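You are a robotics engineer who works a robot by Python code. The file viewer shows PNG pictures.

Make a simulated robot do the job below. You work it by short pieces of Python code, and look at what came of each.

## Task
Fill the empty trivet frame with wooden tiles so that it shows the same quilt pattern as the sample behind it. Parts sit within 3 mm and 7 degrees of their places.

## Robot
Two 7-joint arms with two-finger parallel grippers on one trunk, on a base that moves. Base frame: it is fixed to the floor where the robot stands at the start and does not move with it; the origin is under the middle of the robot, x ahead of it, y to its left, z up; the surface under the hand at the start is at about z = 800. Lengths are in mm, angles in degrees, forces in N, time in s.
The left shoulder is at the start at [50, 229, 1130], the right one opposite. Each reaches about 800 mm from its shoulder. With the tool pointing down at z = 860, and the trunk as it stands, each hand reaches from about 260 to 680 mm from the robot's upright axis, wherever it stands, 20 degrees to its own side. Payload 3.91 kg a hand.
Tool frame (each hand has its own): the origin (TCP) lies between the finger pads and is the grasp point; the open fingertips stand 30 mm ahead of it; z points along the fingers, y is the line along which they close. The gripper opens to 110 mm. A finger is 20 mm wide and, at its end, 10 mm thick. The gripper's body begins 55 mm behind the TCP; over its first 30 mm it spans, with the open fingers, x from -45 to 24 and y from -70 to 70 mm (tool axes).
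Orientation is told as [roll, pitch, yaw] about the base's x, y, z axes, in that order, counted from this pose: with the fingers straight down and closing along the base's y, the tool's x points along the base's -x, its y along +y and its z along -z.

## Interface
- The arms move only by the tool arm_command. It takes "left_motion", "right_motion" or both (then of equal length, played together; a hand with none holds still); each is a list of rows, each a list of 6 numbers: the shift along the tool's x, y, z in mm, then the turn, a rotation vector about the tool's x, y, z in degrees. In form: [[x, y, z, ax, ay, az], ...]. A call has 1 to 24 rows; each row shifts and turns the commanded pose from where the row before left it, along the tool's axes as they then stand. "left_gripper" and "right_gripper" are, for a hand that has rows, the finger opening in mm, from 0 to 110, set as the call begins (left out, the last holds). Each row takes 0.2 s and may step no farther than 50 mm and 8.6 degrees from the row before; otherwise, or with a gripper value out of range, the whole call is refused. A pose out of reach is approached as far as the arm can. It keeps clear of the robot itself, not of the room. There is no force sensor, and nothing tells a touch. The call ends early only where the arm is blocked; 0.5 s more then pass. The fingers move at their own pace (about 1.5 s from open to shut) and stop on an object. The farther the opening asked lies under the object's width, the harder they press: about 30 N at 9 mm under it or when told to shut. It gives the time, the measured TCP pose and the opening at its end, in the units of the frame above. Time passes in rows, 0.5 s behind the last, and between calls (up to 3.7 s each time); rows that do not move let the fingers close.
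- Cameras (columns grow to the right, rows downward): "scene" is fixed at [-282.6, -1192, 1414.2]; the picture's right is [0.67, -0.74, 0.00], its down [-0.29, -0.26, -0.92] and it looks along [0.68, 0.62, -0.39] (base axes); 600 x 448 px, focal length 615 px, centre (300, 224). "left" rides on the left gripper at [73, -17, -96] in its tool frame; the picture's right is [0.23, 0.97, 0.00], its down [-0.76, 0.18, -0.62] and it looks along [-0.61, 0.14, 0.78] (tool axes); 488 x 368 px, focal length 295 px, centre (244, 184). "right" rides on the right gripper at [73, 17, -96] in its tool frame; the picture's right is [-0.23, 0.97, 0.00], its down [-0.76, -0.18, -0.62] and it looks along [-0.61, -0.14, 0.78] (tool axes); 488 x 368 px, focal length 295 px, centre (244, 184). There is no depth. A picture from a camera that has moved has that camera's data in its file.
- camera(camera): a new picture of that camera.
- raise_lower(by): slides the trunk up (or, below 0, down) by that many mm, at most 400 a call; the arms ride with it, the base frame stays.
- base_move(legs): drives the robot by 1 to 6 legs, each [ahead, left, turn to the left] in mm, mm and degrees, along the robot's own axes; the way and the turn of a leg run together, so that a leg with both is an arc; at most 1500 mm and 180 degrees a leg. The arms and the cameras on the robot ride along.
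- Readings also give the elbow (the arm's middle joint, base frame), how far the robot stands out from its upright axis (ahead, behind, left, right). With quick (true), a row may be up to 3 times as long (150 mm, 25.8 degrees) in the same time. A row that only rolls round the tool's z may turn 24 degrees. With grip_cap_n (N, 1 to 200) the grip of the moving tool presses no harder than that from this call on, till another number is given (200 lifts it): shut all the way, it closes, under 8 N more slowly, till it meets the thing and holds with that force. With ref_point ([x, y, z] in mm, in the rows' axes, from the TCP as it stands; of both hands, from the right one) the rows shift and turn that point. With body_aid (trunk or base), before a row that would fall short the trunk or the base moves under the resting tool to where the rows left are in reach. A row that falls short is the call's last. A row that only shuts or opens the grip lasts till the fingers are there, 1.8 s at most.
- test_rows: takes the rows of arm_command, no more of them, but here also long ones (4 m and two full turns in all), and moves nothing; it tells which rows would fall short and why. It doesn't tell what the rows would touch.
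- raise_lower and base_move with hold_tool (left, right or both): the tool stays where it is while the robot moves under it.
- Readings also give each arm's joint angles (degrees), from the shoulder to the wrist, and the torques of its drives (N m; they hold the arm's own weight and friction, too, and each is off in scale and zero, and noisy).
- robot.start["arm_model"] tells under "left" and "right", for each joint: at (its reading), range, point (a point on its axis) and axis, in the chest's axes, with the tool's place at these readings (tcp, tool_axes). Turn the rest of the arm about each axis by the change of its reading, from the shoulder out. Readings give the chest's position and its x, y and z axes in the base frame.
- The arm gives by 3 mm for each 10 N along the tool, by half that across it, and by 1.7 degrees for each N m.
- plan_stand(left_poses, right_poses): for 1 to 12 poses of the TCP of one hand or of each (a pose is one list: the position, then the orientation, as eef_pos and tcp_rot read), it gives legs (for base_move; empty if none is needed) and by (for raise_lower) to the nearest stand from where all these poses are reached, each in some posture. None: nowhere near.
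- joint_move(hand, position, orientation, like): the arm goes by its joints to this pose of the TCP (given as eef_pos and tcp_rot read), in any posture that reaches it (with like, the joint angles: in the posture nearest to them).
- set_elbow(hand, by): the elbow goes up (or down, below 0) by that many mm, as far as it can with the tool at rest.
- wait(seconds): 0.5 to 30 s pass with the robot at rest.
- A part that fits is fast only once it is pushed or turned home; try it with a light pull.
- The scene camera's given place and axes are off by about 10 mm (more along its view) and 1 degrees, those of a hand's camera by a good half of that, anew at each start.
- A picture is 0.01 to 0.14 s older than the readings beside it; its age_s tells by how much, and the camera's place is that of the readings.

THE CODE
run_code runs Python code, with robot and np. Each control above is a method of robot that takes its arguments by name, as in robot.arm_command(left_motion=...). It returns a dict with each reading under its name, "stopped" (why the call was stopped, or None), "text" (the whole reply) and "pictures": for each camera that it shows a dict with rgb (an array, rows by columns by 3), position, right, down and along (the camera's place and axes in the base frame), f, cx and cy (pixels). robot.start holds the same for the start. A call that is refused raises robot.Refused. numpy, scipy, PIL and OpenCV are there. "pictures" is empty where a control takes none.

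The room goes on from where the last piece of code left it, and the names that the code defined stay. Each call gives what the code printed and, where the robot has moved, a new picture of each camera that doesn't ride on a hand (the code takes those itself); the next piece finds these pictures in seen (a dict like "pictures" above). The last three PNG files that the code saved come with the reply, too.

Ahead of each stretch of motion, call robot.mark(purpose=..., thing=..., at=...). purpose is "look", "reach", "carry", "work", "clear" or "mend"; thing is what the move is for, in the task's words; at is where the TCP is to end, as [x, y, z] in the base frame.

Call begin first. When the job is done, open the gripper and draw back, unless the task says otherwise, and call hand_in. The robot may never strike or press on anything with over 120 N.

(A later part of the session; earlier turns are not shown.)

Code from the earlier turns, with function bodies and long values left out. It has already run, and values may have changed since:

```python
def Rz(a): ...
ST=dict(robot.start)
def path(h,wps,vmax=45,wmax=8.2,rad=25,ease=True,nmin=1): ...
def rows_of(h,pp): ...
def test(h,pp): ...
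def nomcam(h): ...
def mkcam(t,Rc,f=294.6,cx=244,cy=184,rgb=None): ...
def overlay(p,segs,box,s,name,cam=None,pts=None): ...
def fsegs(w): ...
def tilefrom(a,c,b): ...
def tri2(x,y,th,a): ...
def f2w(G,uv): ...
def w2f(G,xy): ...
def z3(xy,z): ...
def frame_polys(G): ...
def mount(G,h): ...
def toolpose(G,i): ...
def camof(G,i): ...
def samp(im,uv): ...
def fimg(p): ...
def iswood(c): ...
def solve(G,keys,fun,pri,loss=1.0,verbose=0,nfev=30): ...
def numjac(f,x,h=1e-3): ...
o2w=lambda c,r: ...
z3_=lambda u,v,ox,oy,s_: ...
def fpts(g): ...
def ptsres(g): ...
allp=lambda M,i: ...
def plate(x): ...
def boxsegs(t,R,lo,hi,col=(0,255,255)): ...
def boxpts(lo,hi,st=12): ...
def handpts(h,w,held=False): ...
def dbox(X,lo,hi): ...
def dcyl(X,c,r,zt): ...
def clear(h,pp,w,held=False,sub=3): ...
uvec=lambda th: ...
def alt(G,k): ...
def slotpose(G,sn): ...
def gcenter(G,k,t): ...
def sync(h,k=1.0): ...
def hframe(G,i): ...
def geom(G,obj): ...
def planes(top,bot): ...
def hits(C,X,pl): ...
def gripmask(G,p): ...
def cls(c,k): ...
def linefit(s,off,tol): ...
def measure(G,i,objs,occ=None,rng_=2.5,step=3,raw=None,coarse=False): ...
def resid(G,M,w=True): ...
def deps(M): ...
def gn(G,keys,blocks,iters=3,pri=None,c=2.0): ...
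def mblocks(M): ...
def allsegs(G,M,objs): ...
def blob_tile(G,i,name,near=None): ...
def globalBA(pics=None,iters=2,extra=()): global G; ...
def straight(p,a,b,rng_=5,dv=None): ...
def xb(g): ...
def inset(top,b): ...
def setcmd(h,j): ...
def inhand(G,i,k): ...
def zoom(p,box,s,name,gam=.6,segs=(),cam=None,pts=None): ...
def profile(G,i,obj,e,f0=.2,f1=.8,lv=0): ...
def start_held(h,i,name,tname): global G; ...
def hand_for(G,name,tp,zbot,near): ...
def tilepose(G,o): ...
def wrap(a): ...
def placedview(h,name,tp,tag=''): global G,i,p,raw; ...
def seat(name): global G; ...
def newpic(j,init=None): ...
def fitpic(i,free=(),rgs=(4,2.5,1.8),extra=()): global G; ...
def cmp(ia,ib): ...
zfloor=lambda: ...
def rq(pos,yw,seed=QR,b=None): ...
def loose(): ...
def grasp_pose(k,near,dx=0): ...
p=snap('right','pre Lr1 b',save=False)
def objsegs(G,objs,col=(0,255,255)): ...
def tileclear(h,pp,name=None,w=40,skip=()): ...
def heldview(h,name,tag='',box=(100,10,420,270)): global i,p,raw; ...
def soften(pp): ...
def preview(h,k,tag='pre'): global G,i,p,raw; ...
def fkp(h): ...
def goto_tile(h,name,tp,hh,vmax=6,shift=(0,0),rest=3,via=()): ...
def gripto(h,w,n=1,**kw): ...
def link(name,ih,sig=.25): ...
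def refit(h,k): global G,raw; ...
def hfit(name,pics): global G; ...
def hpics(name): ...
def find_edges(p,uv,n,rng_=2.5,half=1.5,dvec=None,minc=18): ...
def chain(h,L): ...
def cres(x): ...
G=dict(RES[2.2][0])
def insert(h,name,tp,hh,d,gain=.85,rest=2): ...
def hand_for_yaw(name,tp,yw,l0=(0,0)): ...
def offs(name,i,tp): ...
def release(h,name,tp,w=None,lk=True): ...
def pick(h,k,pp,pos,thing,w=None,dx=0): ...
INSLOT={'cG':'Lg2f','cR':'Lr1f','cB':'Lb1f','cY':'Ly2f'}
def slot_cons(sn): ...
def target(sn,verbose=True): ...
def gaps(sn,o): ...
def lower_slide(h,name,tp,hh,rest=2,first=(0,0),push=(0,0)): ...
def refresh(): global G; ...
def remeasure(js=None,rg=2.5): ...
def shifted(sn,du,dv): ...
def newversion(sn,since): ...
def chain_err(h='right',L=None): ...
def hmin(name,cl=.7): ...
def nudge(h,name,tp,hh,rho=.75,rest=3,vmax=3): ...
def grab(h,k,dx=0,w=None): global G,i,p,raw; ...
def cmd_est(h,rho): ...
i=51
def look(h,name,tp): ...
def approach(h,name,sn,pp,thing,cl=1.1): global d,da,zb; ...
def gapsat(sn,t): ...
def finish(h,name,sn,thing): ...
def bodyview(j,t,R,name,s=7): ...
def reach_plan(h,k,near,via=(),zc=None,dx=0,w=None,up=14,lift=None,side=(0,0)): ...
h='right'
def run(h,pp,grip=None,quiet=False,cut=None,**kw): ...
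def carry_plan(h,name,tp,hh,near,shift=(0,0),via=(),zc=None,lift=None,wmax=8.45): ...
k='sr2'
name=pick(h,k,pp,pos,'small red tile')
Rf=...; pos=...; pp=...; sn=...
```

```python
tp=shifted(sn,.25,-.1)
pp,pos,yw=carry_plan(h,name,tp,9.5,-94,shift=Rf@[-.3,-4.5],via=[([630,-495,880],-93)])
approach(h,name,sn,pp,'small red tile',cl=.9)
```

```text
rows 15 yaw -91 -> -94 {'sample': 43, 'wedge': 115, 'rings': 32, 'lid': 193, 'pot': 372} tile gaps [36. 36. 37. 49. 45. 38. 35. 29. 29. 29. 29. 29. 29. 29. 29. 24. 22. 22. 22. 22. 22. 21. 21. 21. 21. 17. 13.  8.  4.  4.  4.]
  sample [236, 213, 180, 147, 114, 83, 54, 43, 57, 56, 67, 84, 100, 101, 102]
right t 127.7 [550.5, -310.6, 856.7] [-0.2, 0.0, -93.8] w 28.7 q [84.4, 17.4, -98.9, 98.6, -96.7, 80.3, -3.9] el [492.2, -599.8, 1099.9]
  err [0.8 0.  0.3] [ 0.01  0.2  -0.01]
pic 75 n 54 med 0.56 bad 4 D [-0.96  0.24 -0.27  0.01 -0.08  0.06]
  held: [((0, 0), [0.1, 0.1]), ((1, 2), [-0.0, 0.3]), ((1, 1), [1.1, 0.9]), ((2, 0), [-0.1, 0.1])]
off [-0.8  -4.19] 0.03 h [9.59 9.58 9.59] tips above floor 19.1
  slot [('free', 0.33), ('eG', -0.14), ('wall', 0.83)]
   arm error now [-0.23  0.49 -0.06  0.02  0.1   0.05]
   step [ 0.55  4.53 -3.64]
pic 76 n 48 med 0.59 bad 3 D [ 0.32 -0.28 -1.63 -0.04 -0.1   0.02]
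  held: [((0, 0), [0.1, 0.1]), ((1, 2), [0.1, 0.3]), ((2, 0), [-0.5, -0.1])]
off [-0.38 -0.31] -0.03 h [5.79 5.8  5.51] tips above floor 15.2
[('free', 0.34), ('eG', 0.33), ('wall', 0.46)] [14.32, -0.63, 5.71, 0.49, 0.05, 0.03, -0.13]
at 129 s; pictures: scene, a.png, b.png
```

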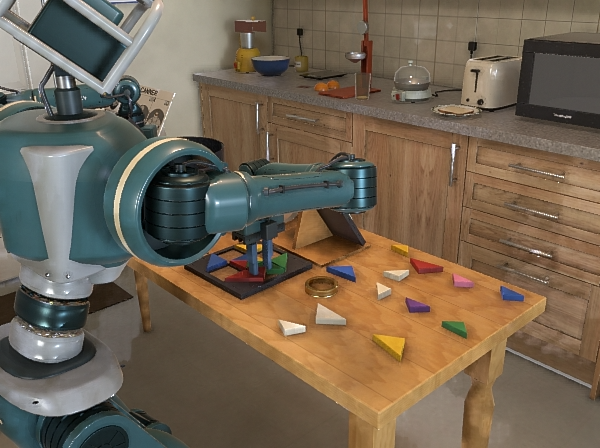

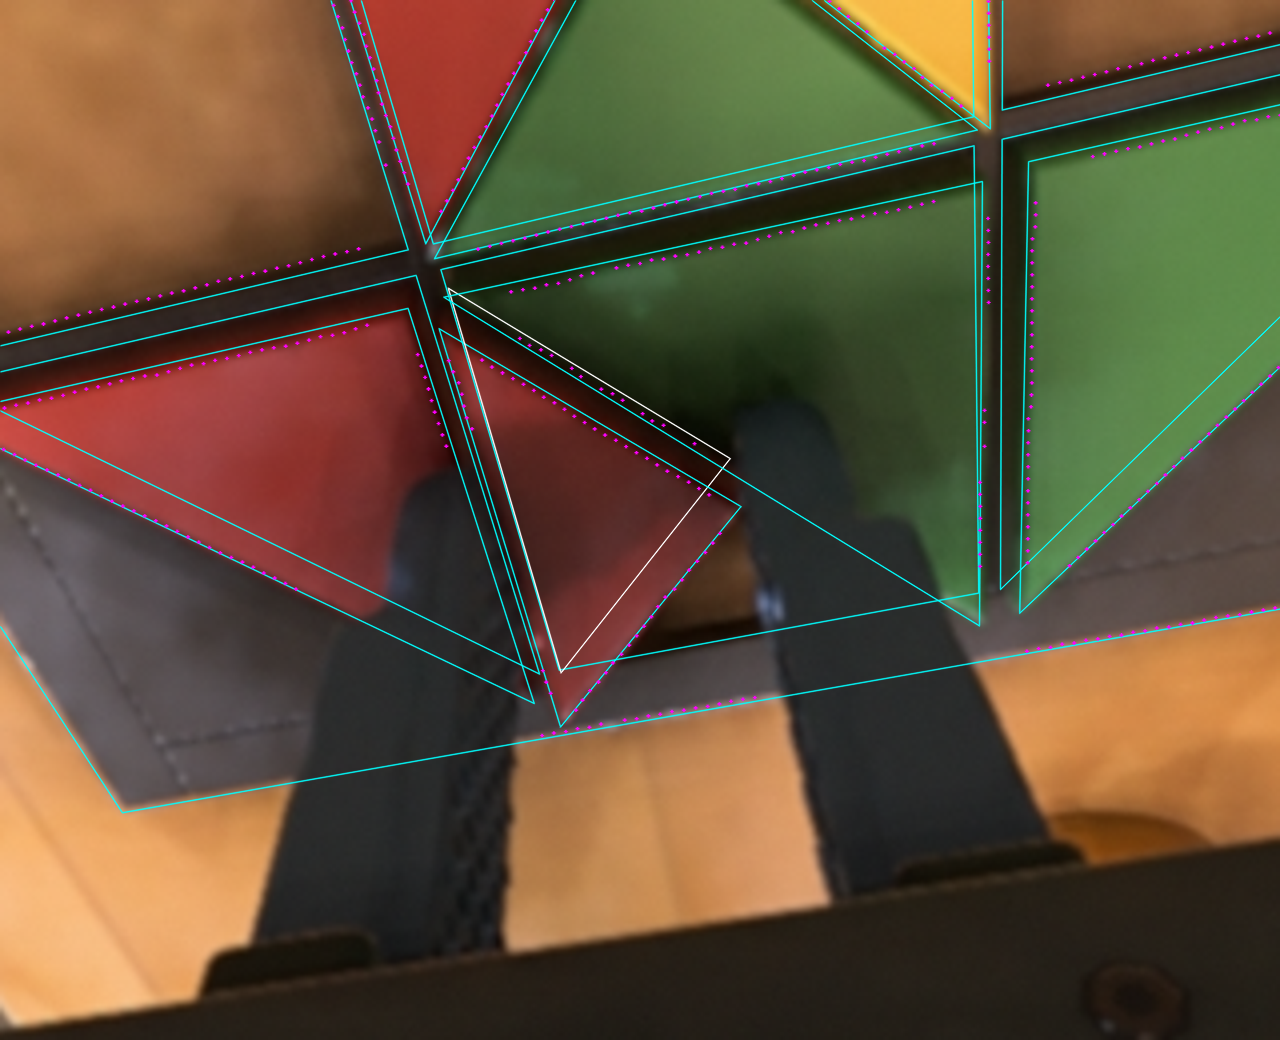

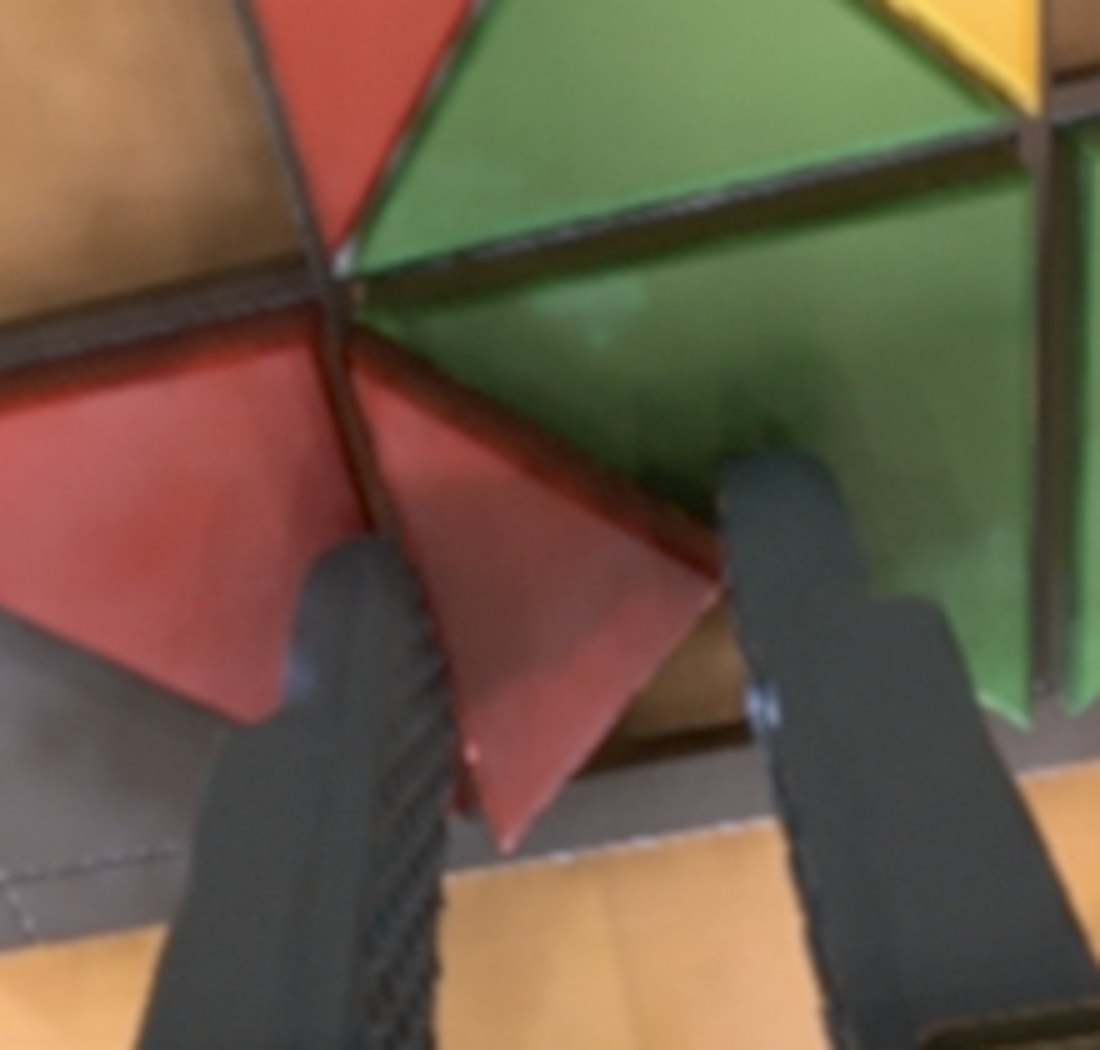

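```python
tp=shifted(sn,.4,-.1)
nudge(h,name,tp,hmin(name,.8),rho=.75,rest=2)
d,da,zb=look(h,name,tp);print(gaps(sn,('H',name,i)),ST[h+'_joint torques'])
```

```text
arm error now [-0.6   0.01 -0.27 -0.24 -0.15  0.01]
   step [0.53 0.12 0.12]
pic 77 n 50 med 0.61 bad 2 D [-0.67  0.01  0.54  0.03 -0.01  0.11]
  held: [((0, 0), [0.0, -0.1]), ((1, 2), [0.0, 0.2]), ((2, 0), [-0.6, 0.1])]
off [-0.17  0.28] -0.07 h [5.84 5.75 5.78] tips above floor 15.3
[('free', 0.54), ('eG', -0.34), ('wall', 0.76)] [14.26, -0.07, 5.77, 1.04, 0.0, 0.05, -0.05]
at 130 s; pictures: scene, a.png, b.png
```

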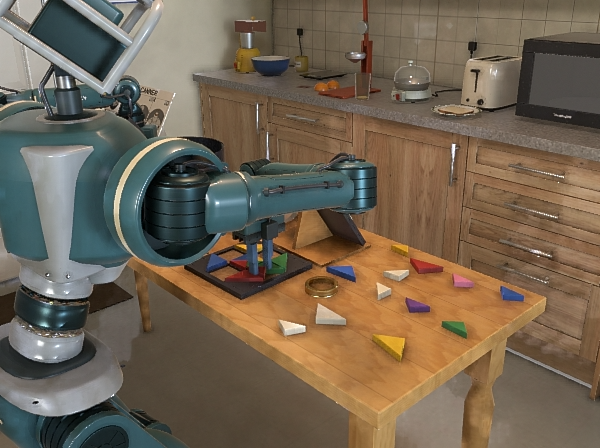

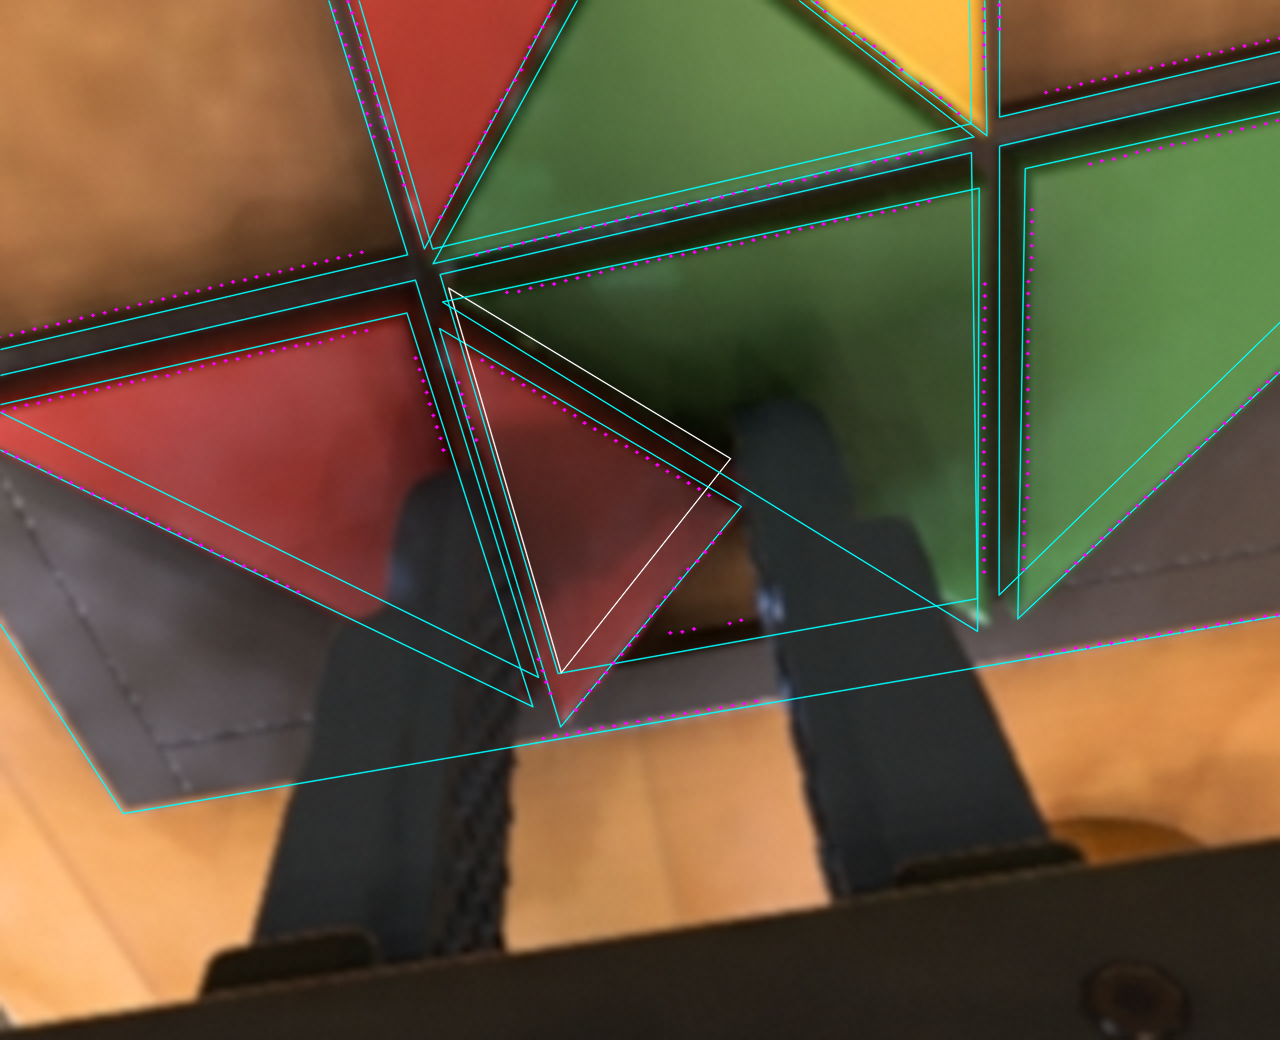

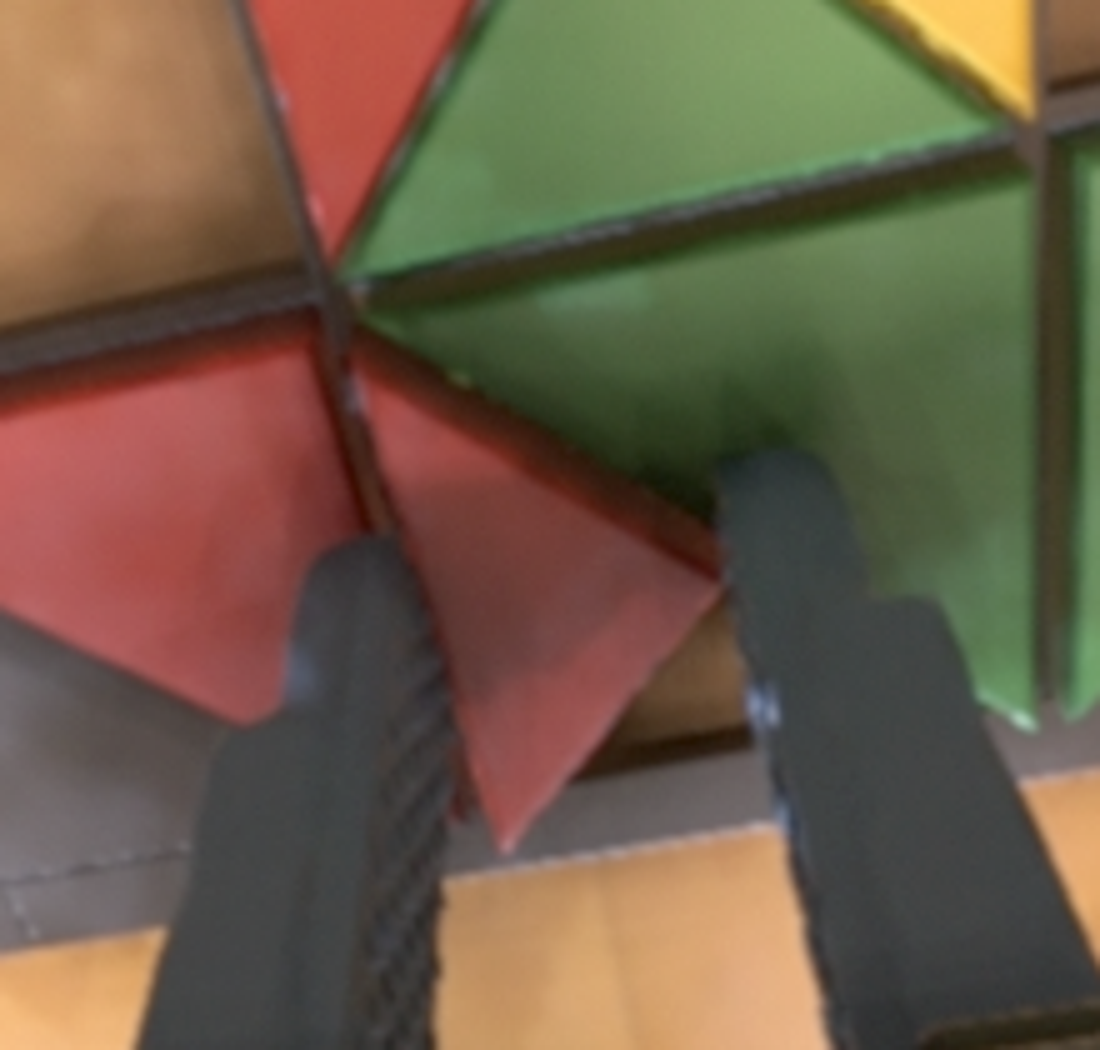

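```python
newversion('eG',77)
finish(h,name,sn,'small red tile')
zoom(p,(140,20,360,230),5,'b.png',.75)
print('eG',gaps('eG',('T',INSLOT['eG'],1)))
print(target('wR'))
k='sw3';pp,pos,yw=reach_plan(h,k,-43,via=[([600,-440,876],-70),([690,-510,876],-50)])
k='sw2';pp,pos,yw=reach_plan(h,k,-142)
```

```text
right t 130.3 [551.0, -305.9, 852.1] [-0.2, 0.0, -93.9] w 34.0 q [84.0, 16.5, -99.1, 97.7, -97.1, 80.0, -3.8] el [493.2, -596.4, 1099.2]
pic 78 n 50 med 0.6 bad 2 D [-0.73  0.02  0.53 -0.   -0.04  0.11]
hand moved [-0.06  0.02 -0.01] free fit [-0.04  0.1  -0.19 -0.15 -1.08  0.24] sd [0.39 0.59 0.37 0.74 1.54 2.19] h [ 0.43 -0.2  -0.67]
pic 78 n 52 med 0.64 bad 4 D [-0.74  0.01  0.52  0.   -0.04  0.1 ]
pic 78 n 52 med 0.62 bad 4 D [-0.75  0.01  0.53  0.   -0.04  0.1 ]
  seated fit [-0.08  0.64] -0.22 [((0, 0), [0.1, -0.1]), ((1, 2), [0.1, 0.3]), ((2, 0), [-0.1, 0.1])]
sR [('free', 0.66), ('eG', 0.17), ('wall', 0.79)]
   arm error now [-0.46  0.27 -0.16 -0.14  0.07 -0.04]
eG [('wall', 0.68), ('wall', 0.0), ('sR', 0.04), ('free', 0.06)]
wR shift [-0.32  0.31] play 0.87 [('eG', np.float64(0.84)), ('sR', np.float64(1.32)), ('wall', np.float64(0.58))]
[ 562.67 -336.81   86.12]
rows 11 yaw -94 -> -43 {'sample': 56, 'wedge': 122, 'rings': 28, 'lid': 188, 'pot': 367} tile gaps [ 3. 14. 25. 26. 27. 27. 27. 27. 28. 28. 28. 28. 30. 34. 34. 34. 33. 30. 27. 22. 17. 14. 12.]
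  at grasp {'sample': 65, 'wedge': 165, 'rings': 115, 'lid': 324, 'pot': 561} 39.3
   every row is in reach
rows 10 yaw -94 -> -142 {'sample': 9, 'wedge': 87, 'rings': 25, 'lid': 188, 'pot': 367} tile gaps [ 3. 14. 24. 25. 26. 26. 25. 25. 26. 26. 26. 25. 25. 27. 31. 29. 26. 22. 17. 14. 12.]
  at grasp {'sample': 109, 'wedge': 208, 'rings': 64, 'lid': 364, 'pot': 605} 11.9
   every row is in reach
at 130 s; pictures: scene, a.png, b.png
```

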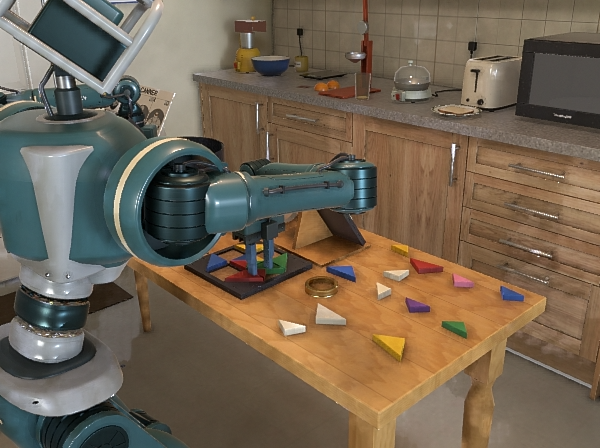

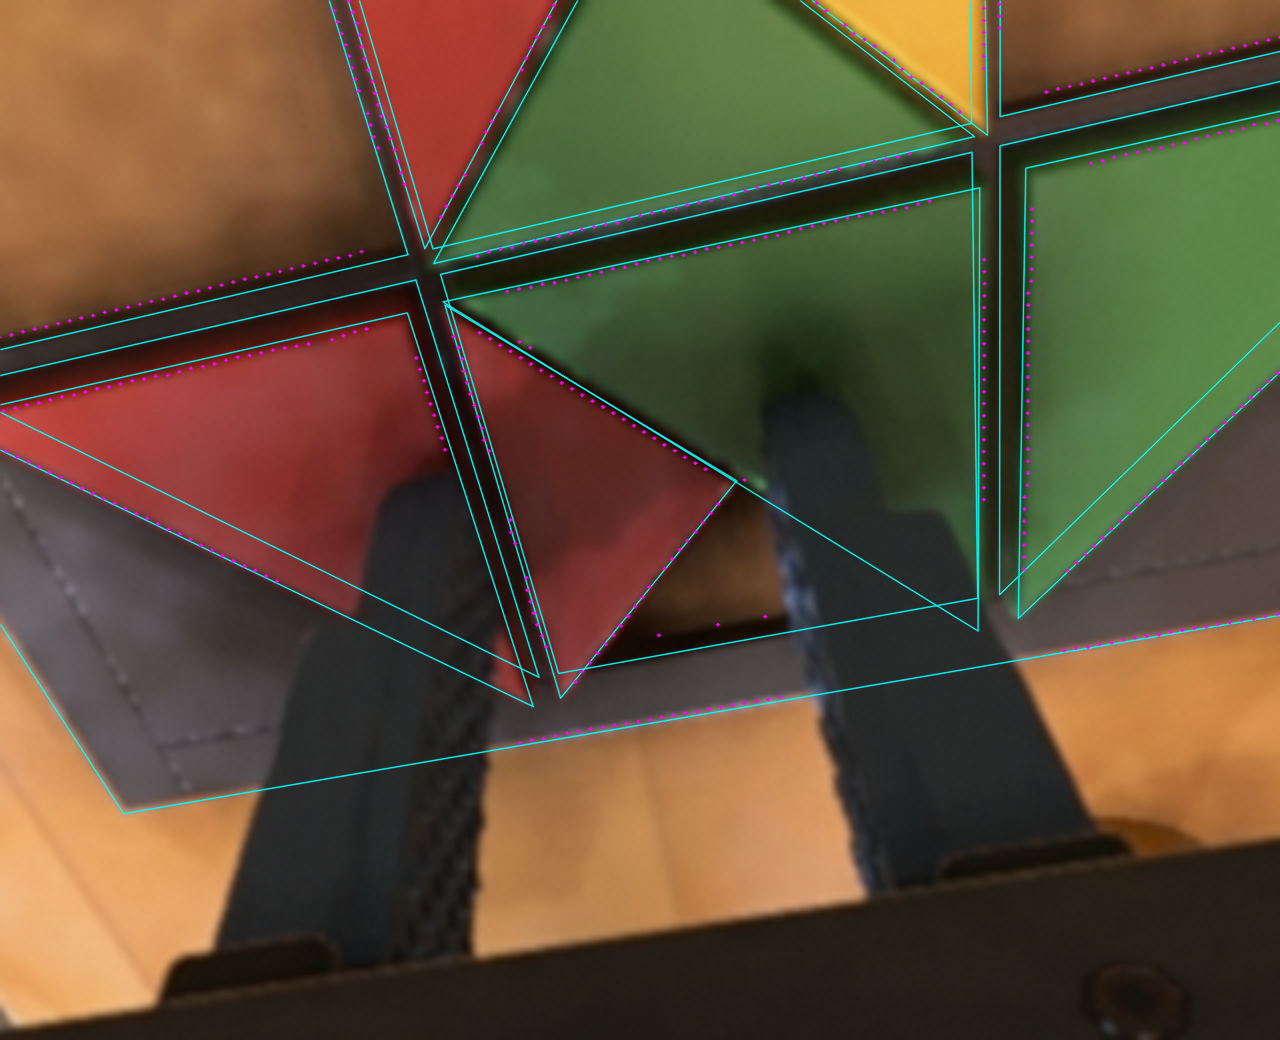

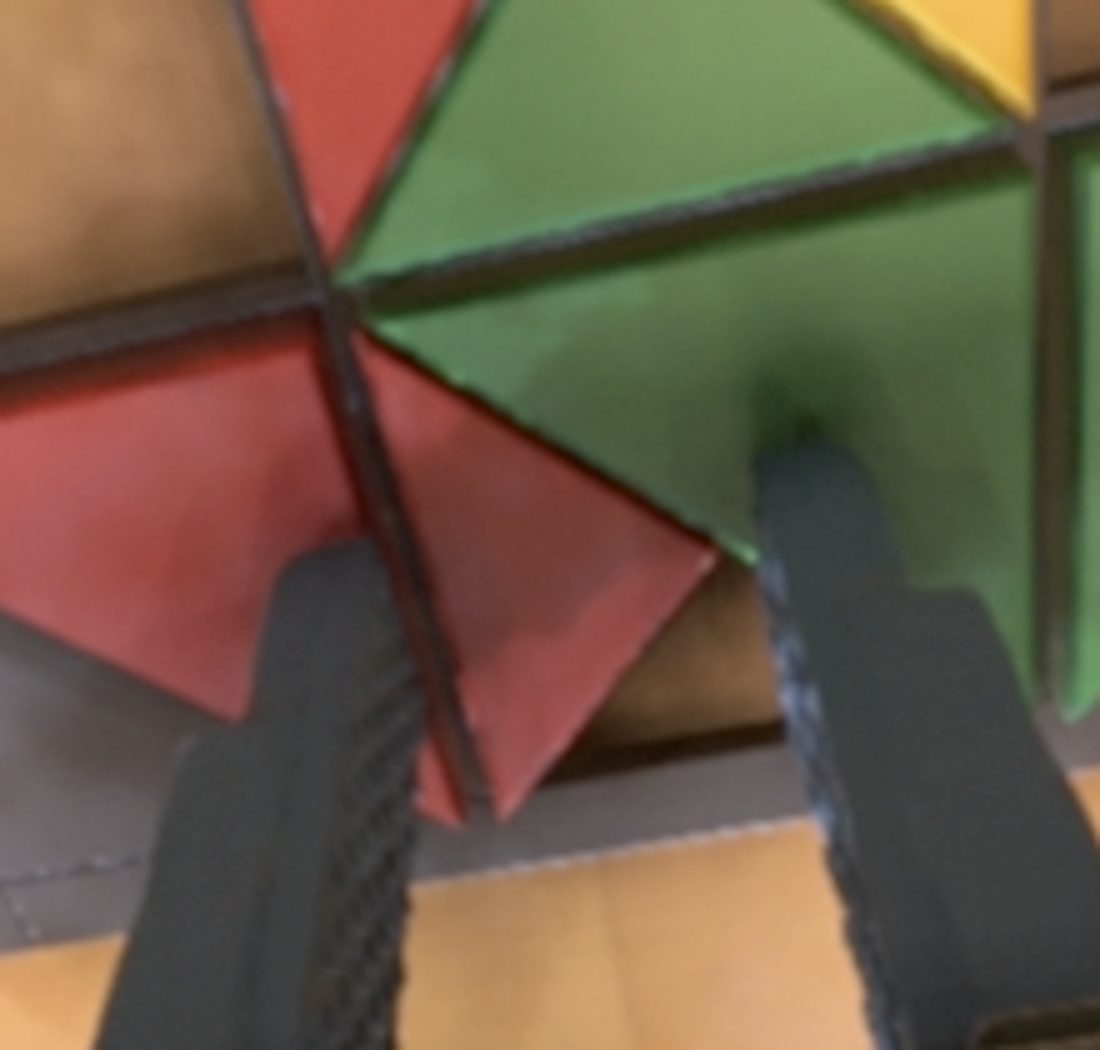

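```python
k='sw1';pp,pos,yw=reach_plan(h,k,-74);print(np.round(pp));print(rq(pos,yw,seed=np.array(ST['right_joint angles'])))
print(ST['chest position'],ST['robot x, y, heading'])
```

```text
rows 9 yaw -94 -> -74 {'sample': 101, 'wedge': 122, 'rings': 49, 'lid': 188, 'pot': 367} tile gaps [ 3. 14. 24. 25. 26. 25. 25. 25. 28. 32. 32. 31. 31. 29. 26. 21. 17. 14. 12.]
  at grasp {'sample': 243, 'wedge': 309, 'rings': 104, 'lid': 403, 'pot': 602} 29.4
   every row is in reach
[[ 548. -310.  873.  -93.    0.    0.]
 [ 529. -341.  875.  -90.    0.    0.]
 [ 510. -373.  875.  -87.    0.    0.]
 [ 491. -405.  874.  -84.    0.    0.]
 [ 471. -436.  873.  -81.    0.    0.]
 [ 452. -468.  873.  -77.    0.    0.]
 [ 434. -499.  868.  -74.    0.    0.]
 [ 433. -500.  858.  -74.    0.    0.]
 [ 433. -500.  853.  -74.    0.    0.]]
(array([  85.,   58., -110.,  137., -110.,   76.,  -24.]), np.float64(0.0), array([ 228., -483.,  -22.]))
[142.0, -298.7, 1131.7] [141.7, -301.5, 0.3]
at 130 s; pictures: scene
```

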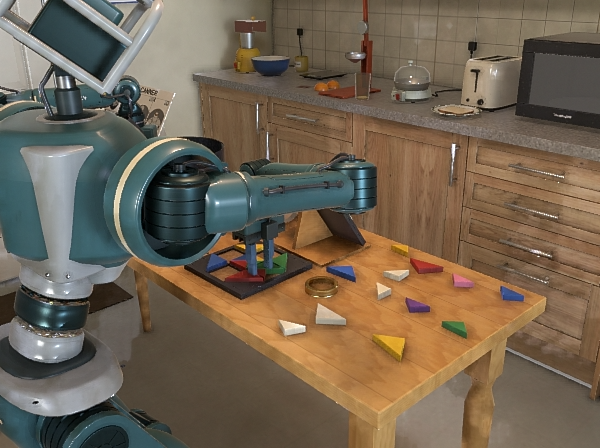

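```python
print([j['range'] for j in robot.start['arm_model']['right']['joints']] if 'joints' in robot.start['arm_model']['right'] else '')
name=pick(h,k,pp,pos,'small white tile')
if name:
    sn='wR';tp=target(sn);print(gapsat(sn,tp))
    pp,pos,yw=carry_plan(h,name,tp,9.5,-184,shift=-uvec(tp[2])*5);test(h,pp)
```

```text
right t 132.5 [432.4, -501.1, 853.6] [0.0, 0.1, -74.4] w 39.3 q [86.2, 59.8, -107.0, 137.7, -106.6, 77.9, -25.6] el [360.8, -787.9, 1113.3]
  err [-0.3 -1.1  0.3] [ 0.1   0.03 -0.28]
pic 79 n 14 med 0.5 bad 0 D [ 0.5   0.21 -0.73  0.    0.02  0.03]
  in hand [ -1.03  14.31 -89.71 -11.17] [((0, 2), [2.0, 1.9]), ((0, 1), [-0.1, 0.1]), ((1, 0), [0.0, -0.0]), ((2, 0), [0.8, -0.4])]
   arm error now [ 0.25 -0.88 -0.34  0.06  0.09 -0.24]
pic 80 n 14 med 0.67 bad 0 D [0.63 0.38 0.54 0.01 0.07 0.05]
  before closing [ -0.17  13.77 -90.22   2.89]
right t 134.6 [432.6, -500.4, 838.2] [0.0, 0.1, -73.9] w 28.4 q [84.2, 59.0, -108.1, 136.6, -109.1, 76.6, -25.7] el [367.1, -783.7, 1102.6]
pic 81 n 16 med 0.68 bad 0 D [ 0.21  0.93  0.61  0.01 -0.01  0.02]
   arm error now [ 0.2   0.23 -0.47  0.1   0.06  0.12]
H [  0.12  14.14 -90.02   2.79   0.15  -0.16] sd [0.25 0.1  0.14 0.38 0.36 0.29] [((0, 2), [1.7, 1.4]), ((0, 1), [-0.3, 0.0]), ((1, 0), [-0.0, 0.1]), ((2, 0), [0.5, -0.7])]
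wR shift [-0.32  0.31] play 0.87 [('eG', np.float64(0.84)), ('sR', np.float64(1.32)), ('wall', np.float64(0.58))]
[('eG', 0.8731157418358464), ('sR', 0.873115741835818), ('wall', 0.8731157418358748)]
rows 16 yaw -74 -> -184 {'sample': 44, 'wedge': 96, 'rings': 44, 'lid': 217, 'pot': 426} tile gaps [28. 27. 27. 24. 29. 29. 29. 30. 33. 37. 40. 40. 37. 35. 33. 30. 28. 26. 22. 21. 21. 21. 21. 21. 21. 21. 21. 18. 14.  8.  4.  4.  4.]
  sample [239, 225, 211, 191, 168, 147, 127, 108, 92, 78, 66, 56, 49, 44, 44, 44]
16 rows: every row is in reach
at 135 s; pictures: scene, a.png
```

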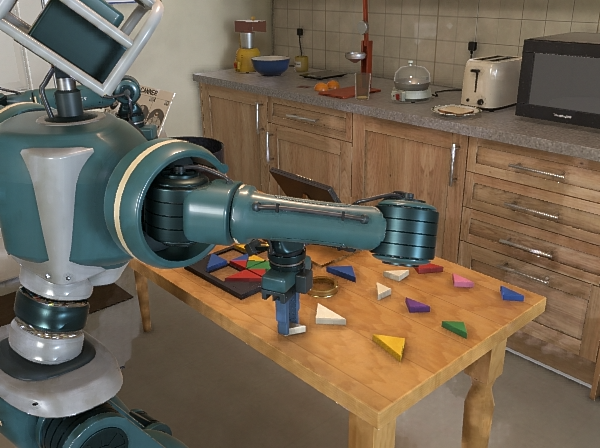

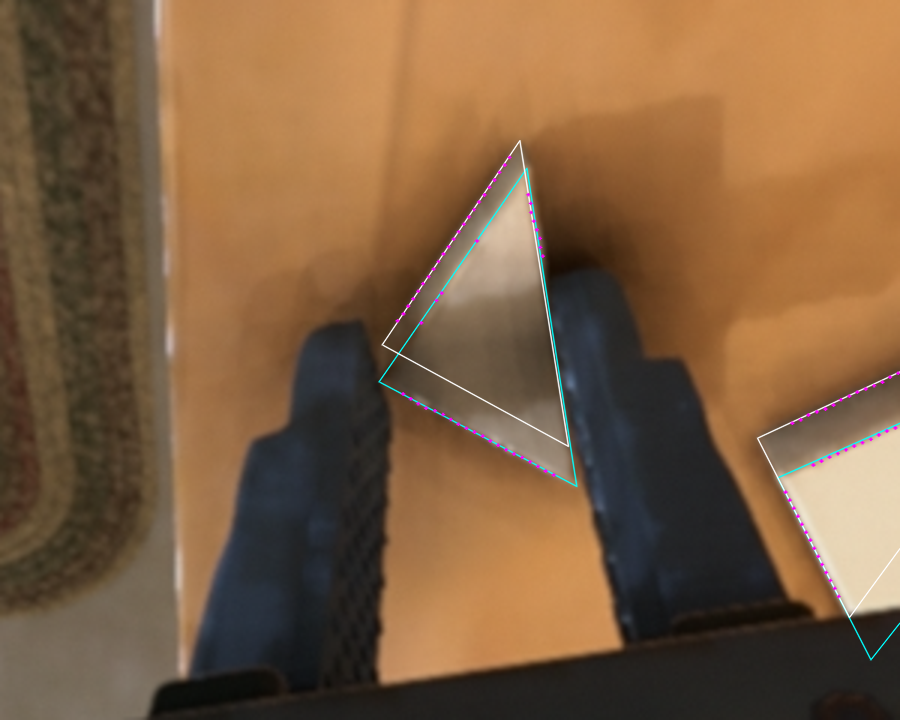

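```python
tp[:2]+=uvec(tp[2])*.15
approach(h,name,sn,pp,'small white tile',cl=1.0)
```

```text
right t 138.5 [563.8, -329.0, 856.4] [-0.1, 0.3, 176.2] w 28.3 q [82.0, 20.2, -95.5, 98.0, -98.8, 82.9, 82.6] el [486.3, -614.5, 1083.2]
  err [ 0.4 -1.3  0.2] [ 0.08 -0.31  0.06]
pic 82 n 60 med 0.71 bad 3 D [-0.1   0.76 -0.13 -0.1  -0.14 -0.07]
  held: [((0, 2), [-0.6, -0.1]), ((0, 1), [-0.1, -0.1]), ((1, 0), [-0.4, -0.2]), ((2, 0), [1.3, 1.4])]
off [ 0.37 -5.87] -0.08 h [10.    9.81  9.7 ] tips above floor 18.9
  slot [('eG', 1.09), ('sR', 0.77), ('wall', 1.02)]
   arm error now [ 0.3  -0.43  0.1  -0.   -0.4   0.01]
   step [ 0.09  5.53 -3.27]
pic 83 n 58 med 0.6 bad 1 D [ 0.3   0.16  0.62 -0.09 -0.13 -0.04]
  held: [((0, 2), [-0.4, -0.0]), ((1, 0), [-0.3, -0.1]), ((2, 0), [1.0, 1.0])]
off [ 0.22 -0.37] -0.1 h [6.86 6.72 6.59] tips above floor 15.6
[('eG', 1.15), ('sR', 1.15), ('wall', 0.62)] [14.6, 0.06, 5.86, 1.19, 0.09, 0.08, -0.07]
at 140 s; pictures: scene, a.png, b.png
```

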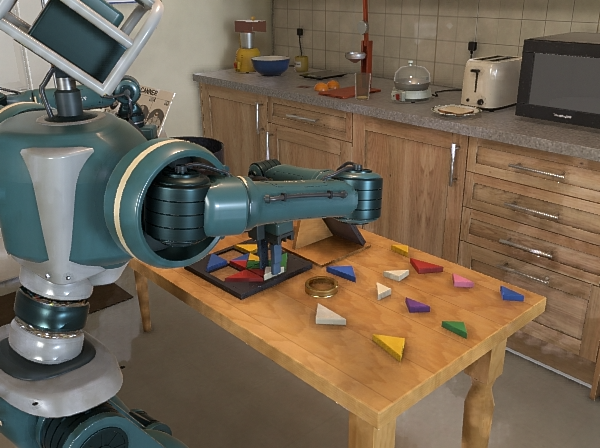

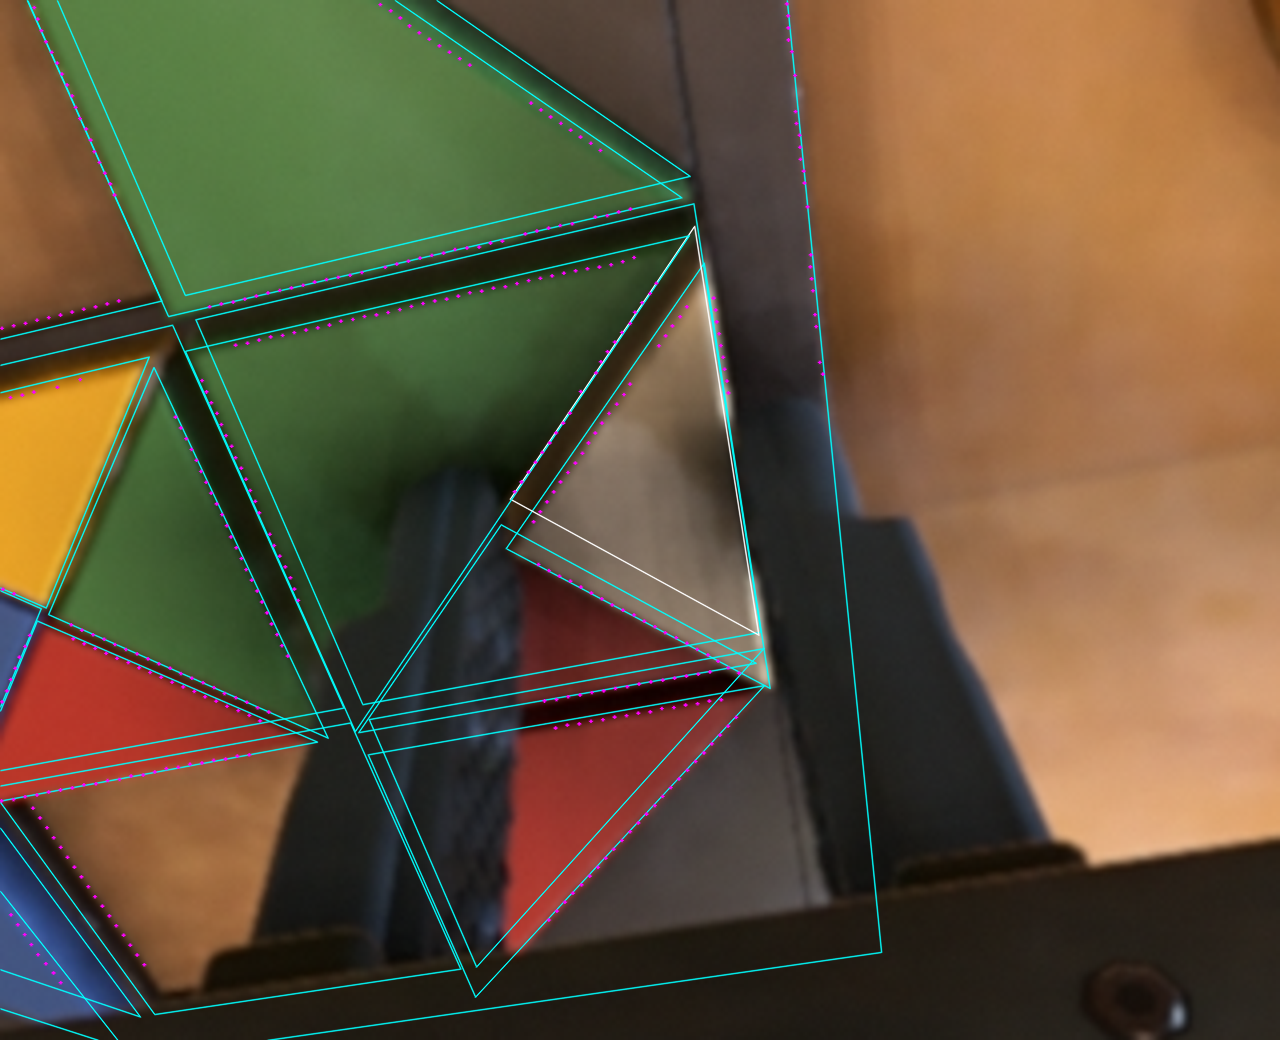

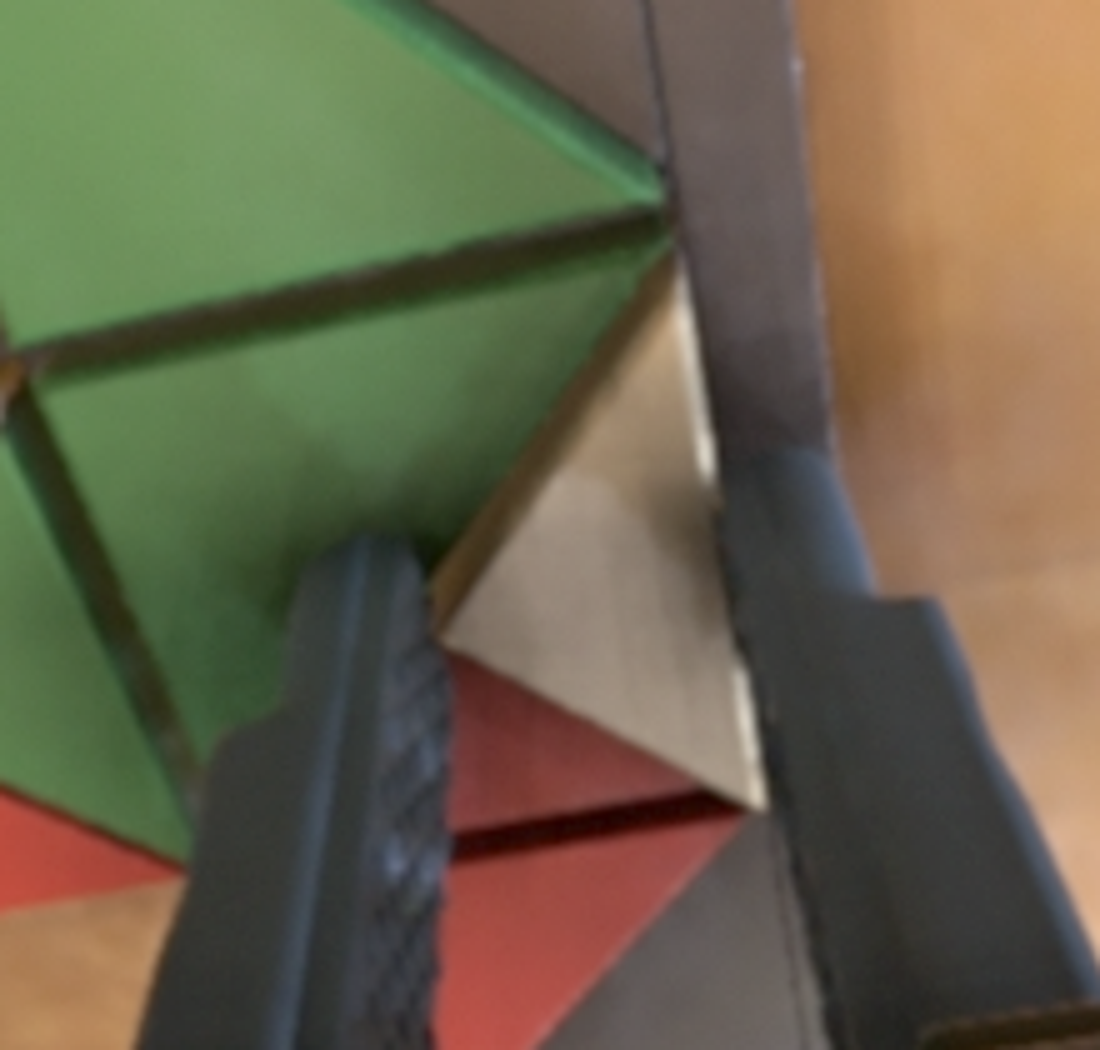

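```python
tp[:2]+=uvec(tp[2])*.3
nudge(h,name,tp,hmin(name,.7),rho=.75,rest=2)
d,da,zb=look(h,name,tp);print(gaps(sn,('H',name,i)),ST[h+'_joint torques'])
```

```text
arm error now [-0.09 -0.37  0.01 -0.01 -0.53 -0.04]
   step [ 0.04  0.56 -0.26]
pic 84 n 58 med 0.76 bad 1 D [ 0.56  0.2   0.65 -0.07 -0.19 -0.07]
  held: [((0, 2), [-0.3, 0.1]), ((1, 0), [-0.2, 0.0]), ((2, 0), [0.7, 0.8])]
off [ 0.19 -0.8 ] -0.07 h [6.75 7.01 7.34] tips above floor 15.7
[('eG', 1.25), ('sR', 1.25), ('wall', 0.5)] [14.28, -0.69, 5.77, 0.75, -0.06, 0.06, -0.06]
at 141 s; pictures: scene, a.png, b.png
```

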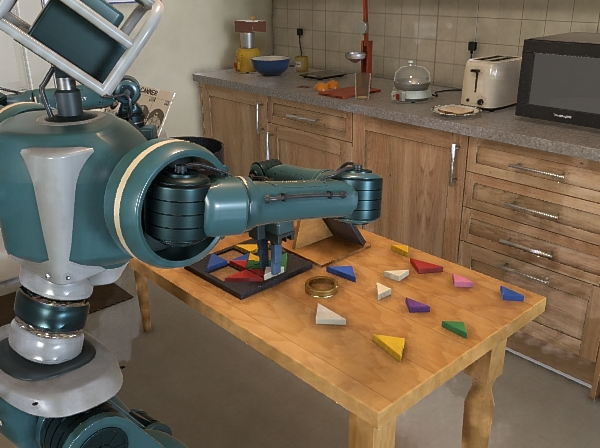

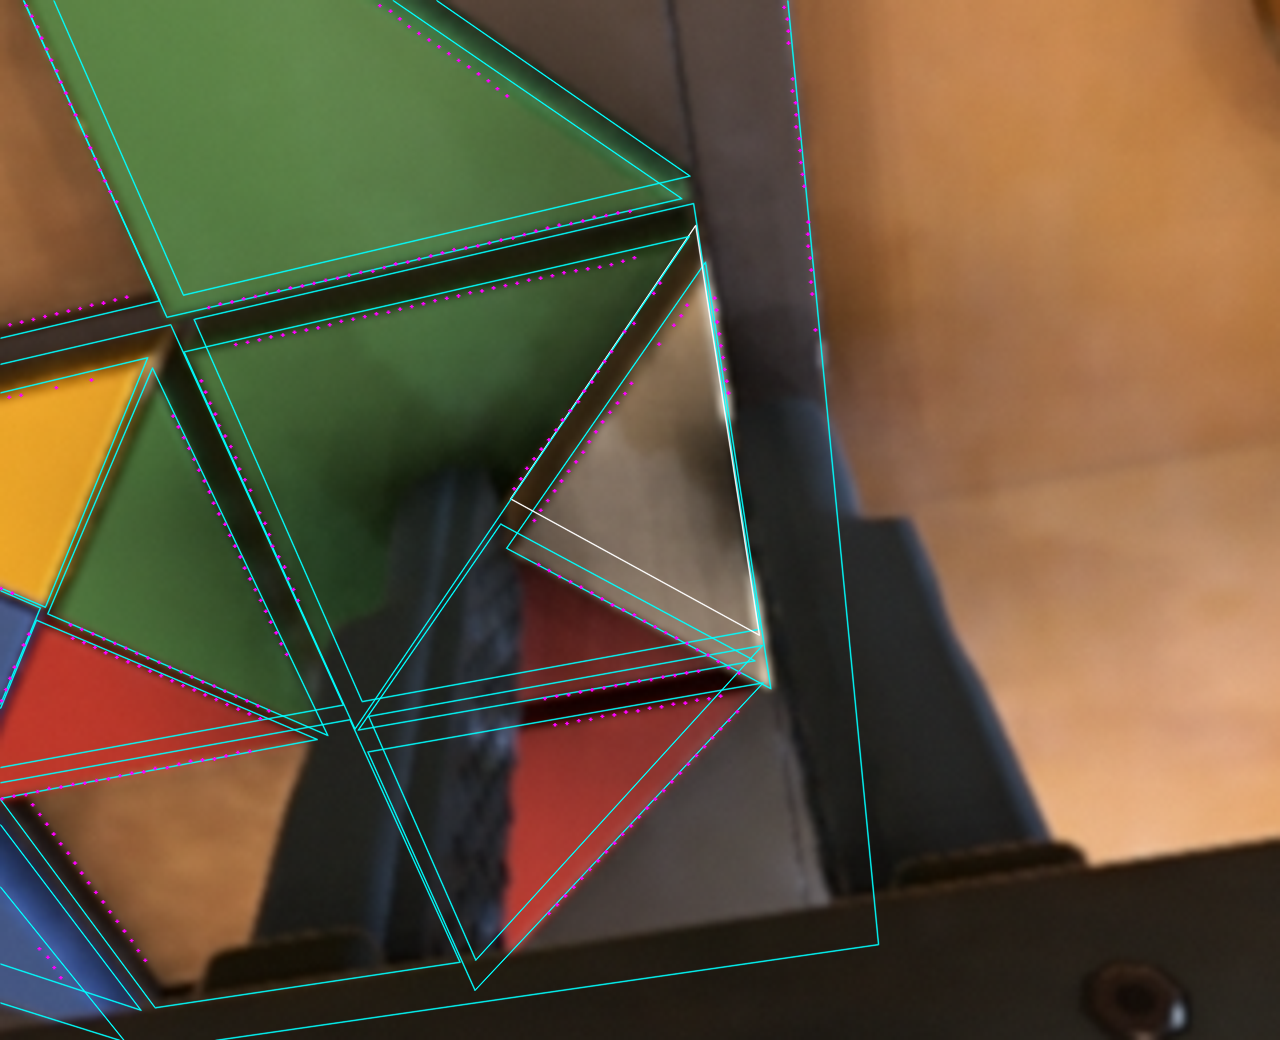

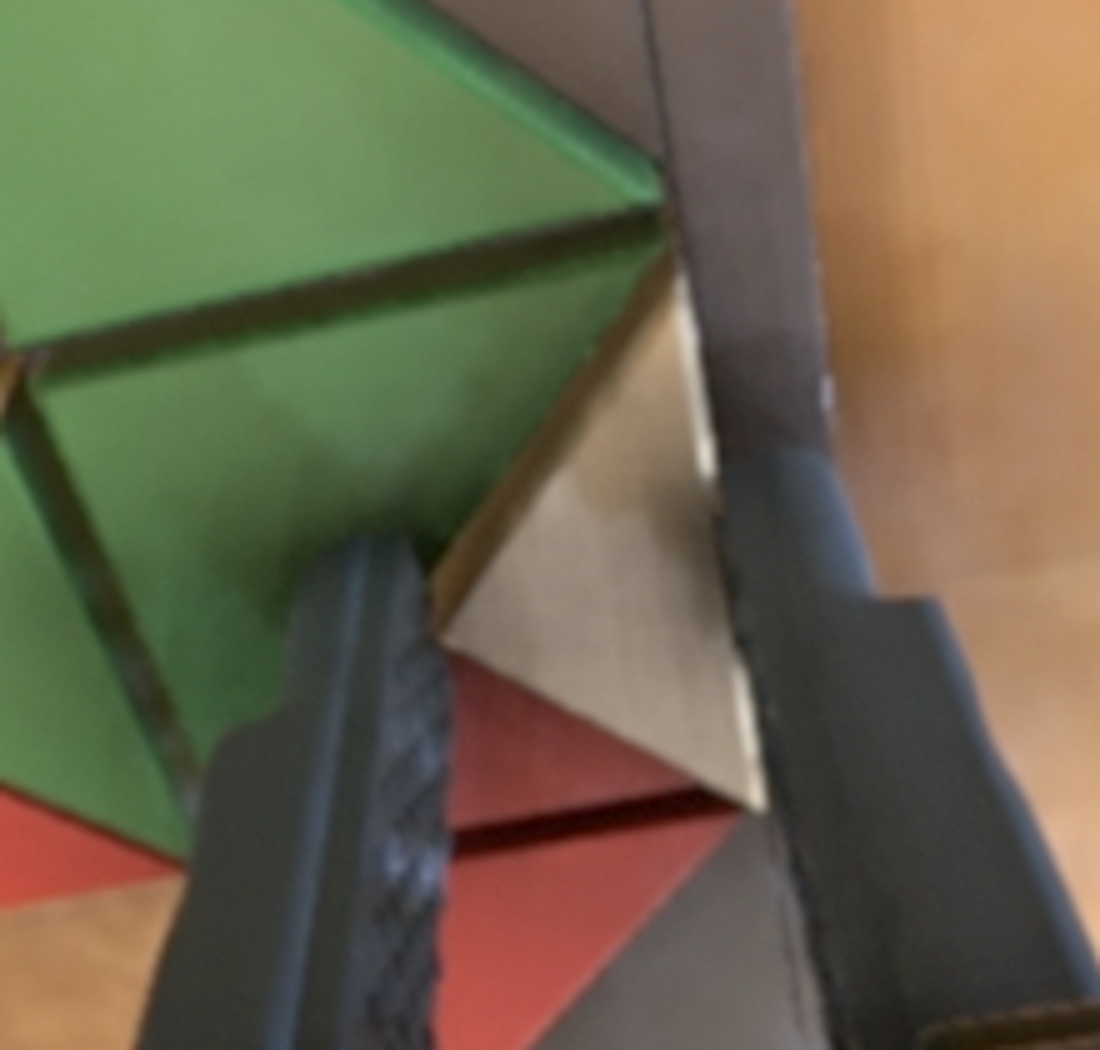

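```python
tp[:2]+=uvec(tp[2])*.2
nudge(h,name,tp,hmin(name,.7),rho=.9,rest=2)
d,da,zb=look(h,name,tp);print(gaps(sn,('H',name,i)),ST[h+'_joint torques'])
```

```text
arm error now [ 0.34 -0.95  0.38 -0.04  0.02 -0.07]
   step [-0.46  0.89 -0.36]
pic 85 n 58 med 0.79 bad 2 D [ 0.73 -0.43  0.27 -0.11 -0.25 -0.03]
  held: [((0, 2), [-0.3, 0.1]), ((1, 0), [-0.1, 0.0]), ((2, 0), [0.4, 0.4])]
off [0.31 0.34] -0.15 h [6.52 6.43 6.35] tips above floor 15.0
[('eG', 0.26), ('sR', 0.29), ('wall', 1.81)] [14.53, -0.1, 5.81, 1.33, 0.08, 0.04, -0.07]
at 141 s; pictures: scene, a.png, b.png
```

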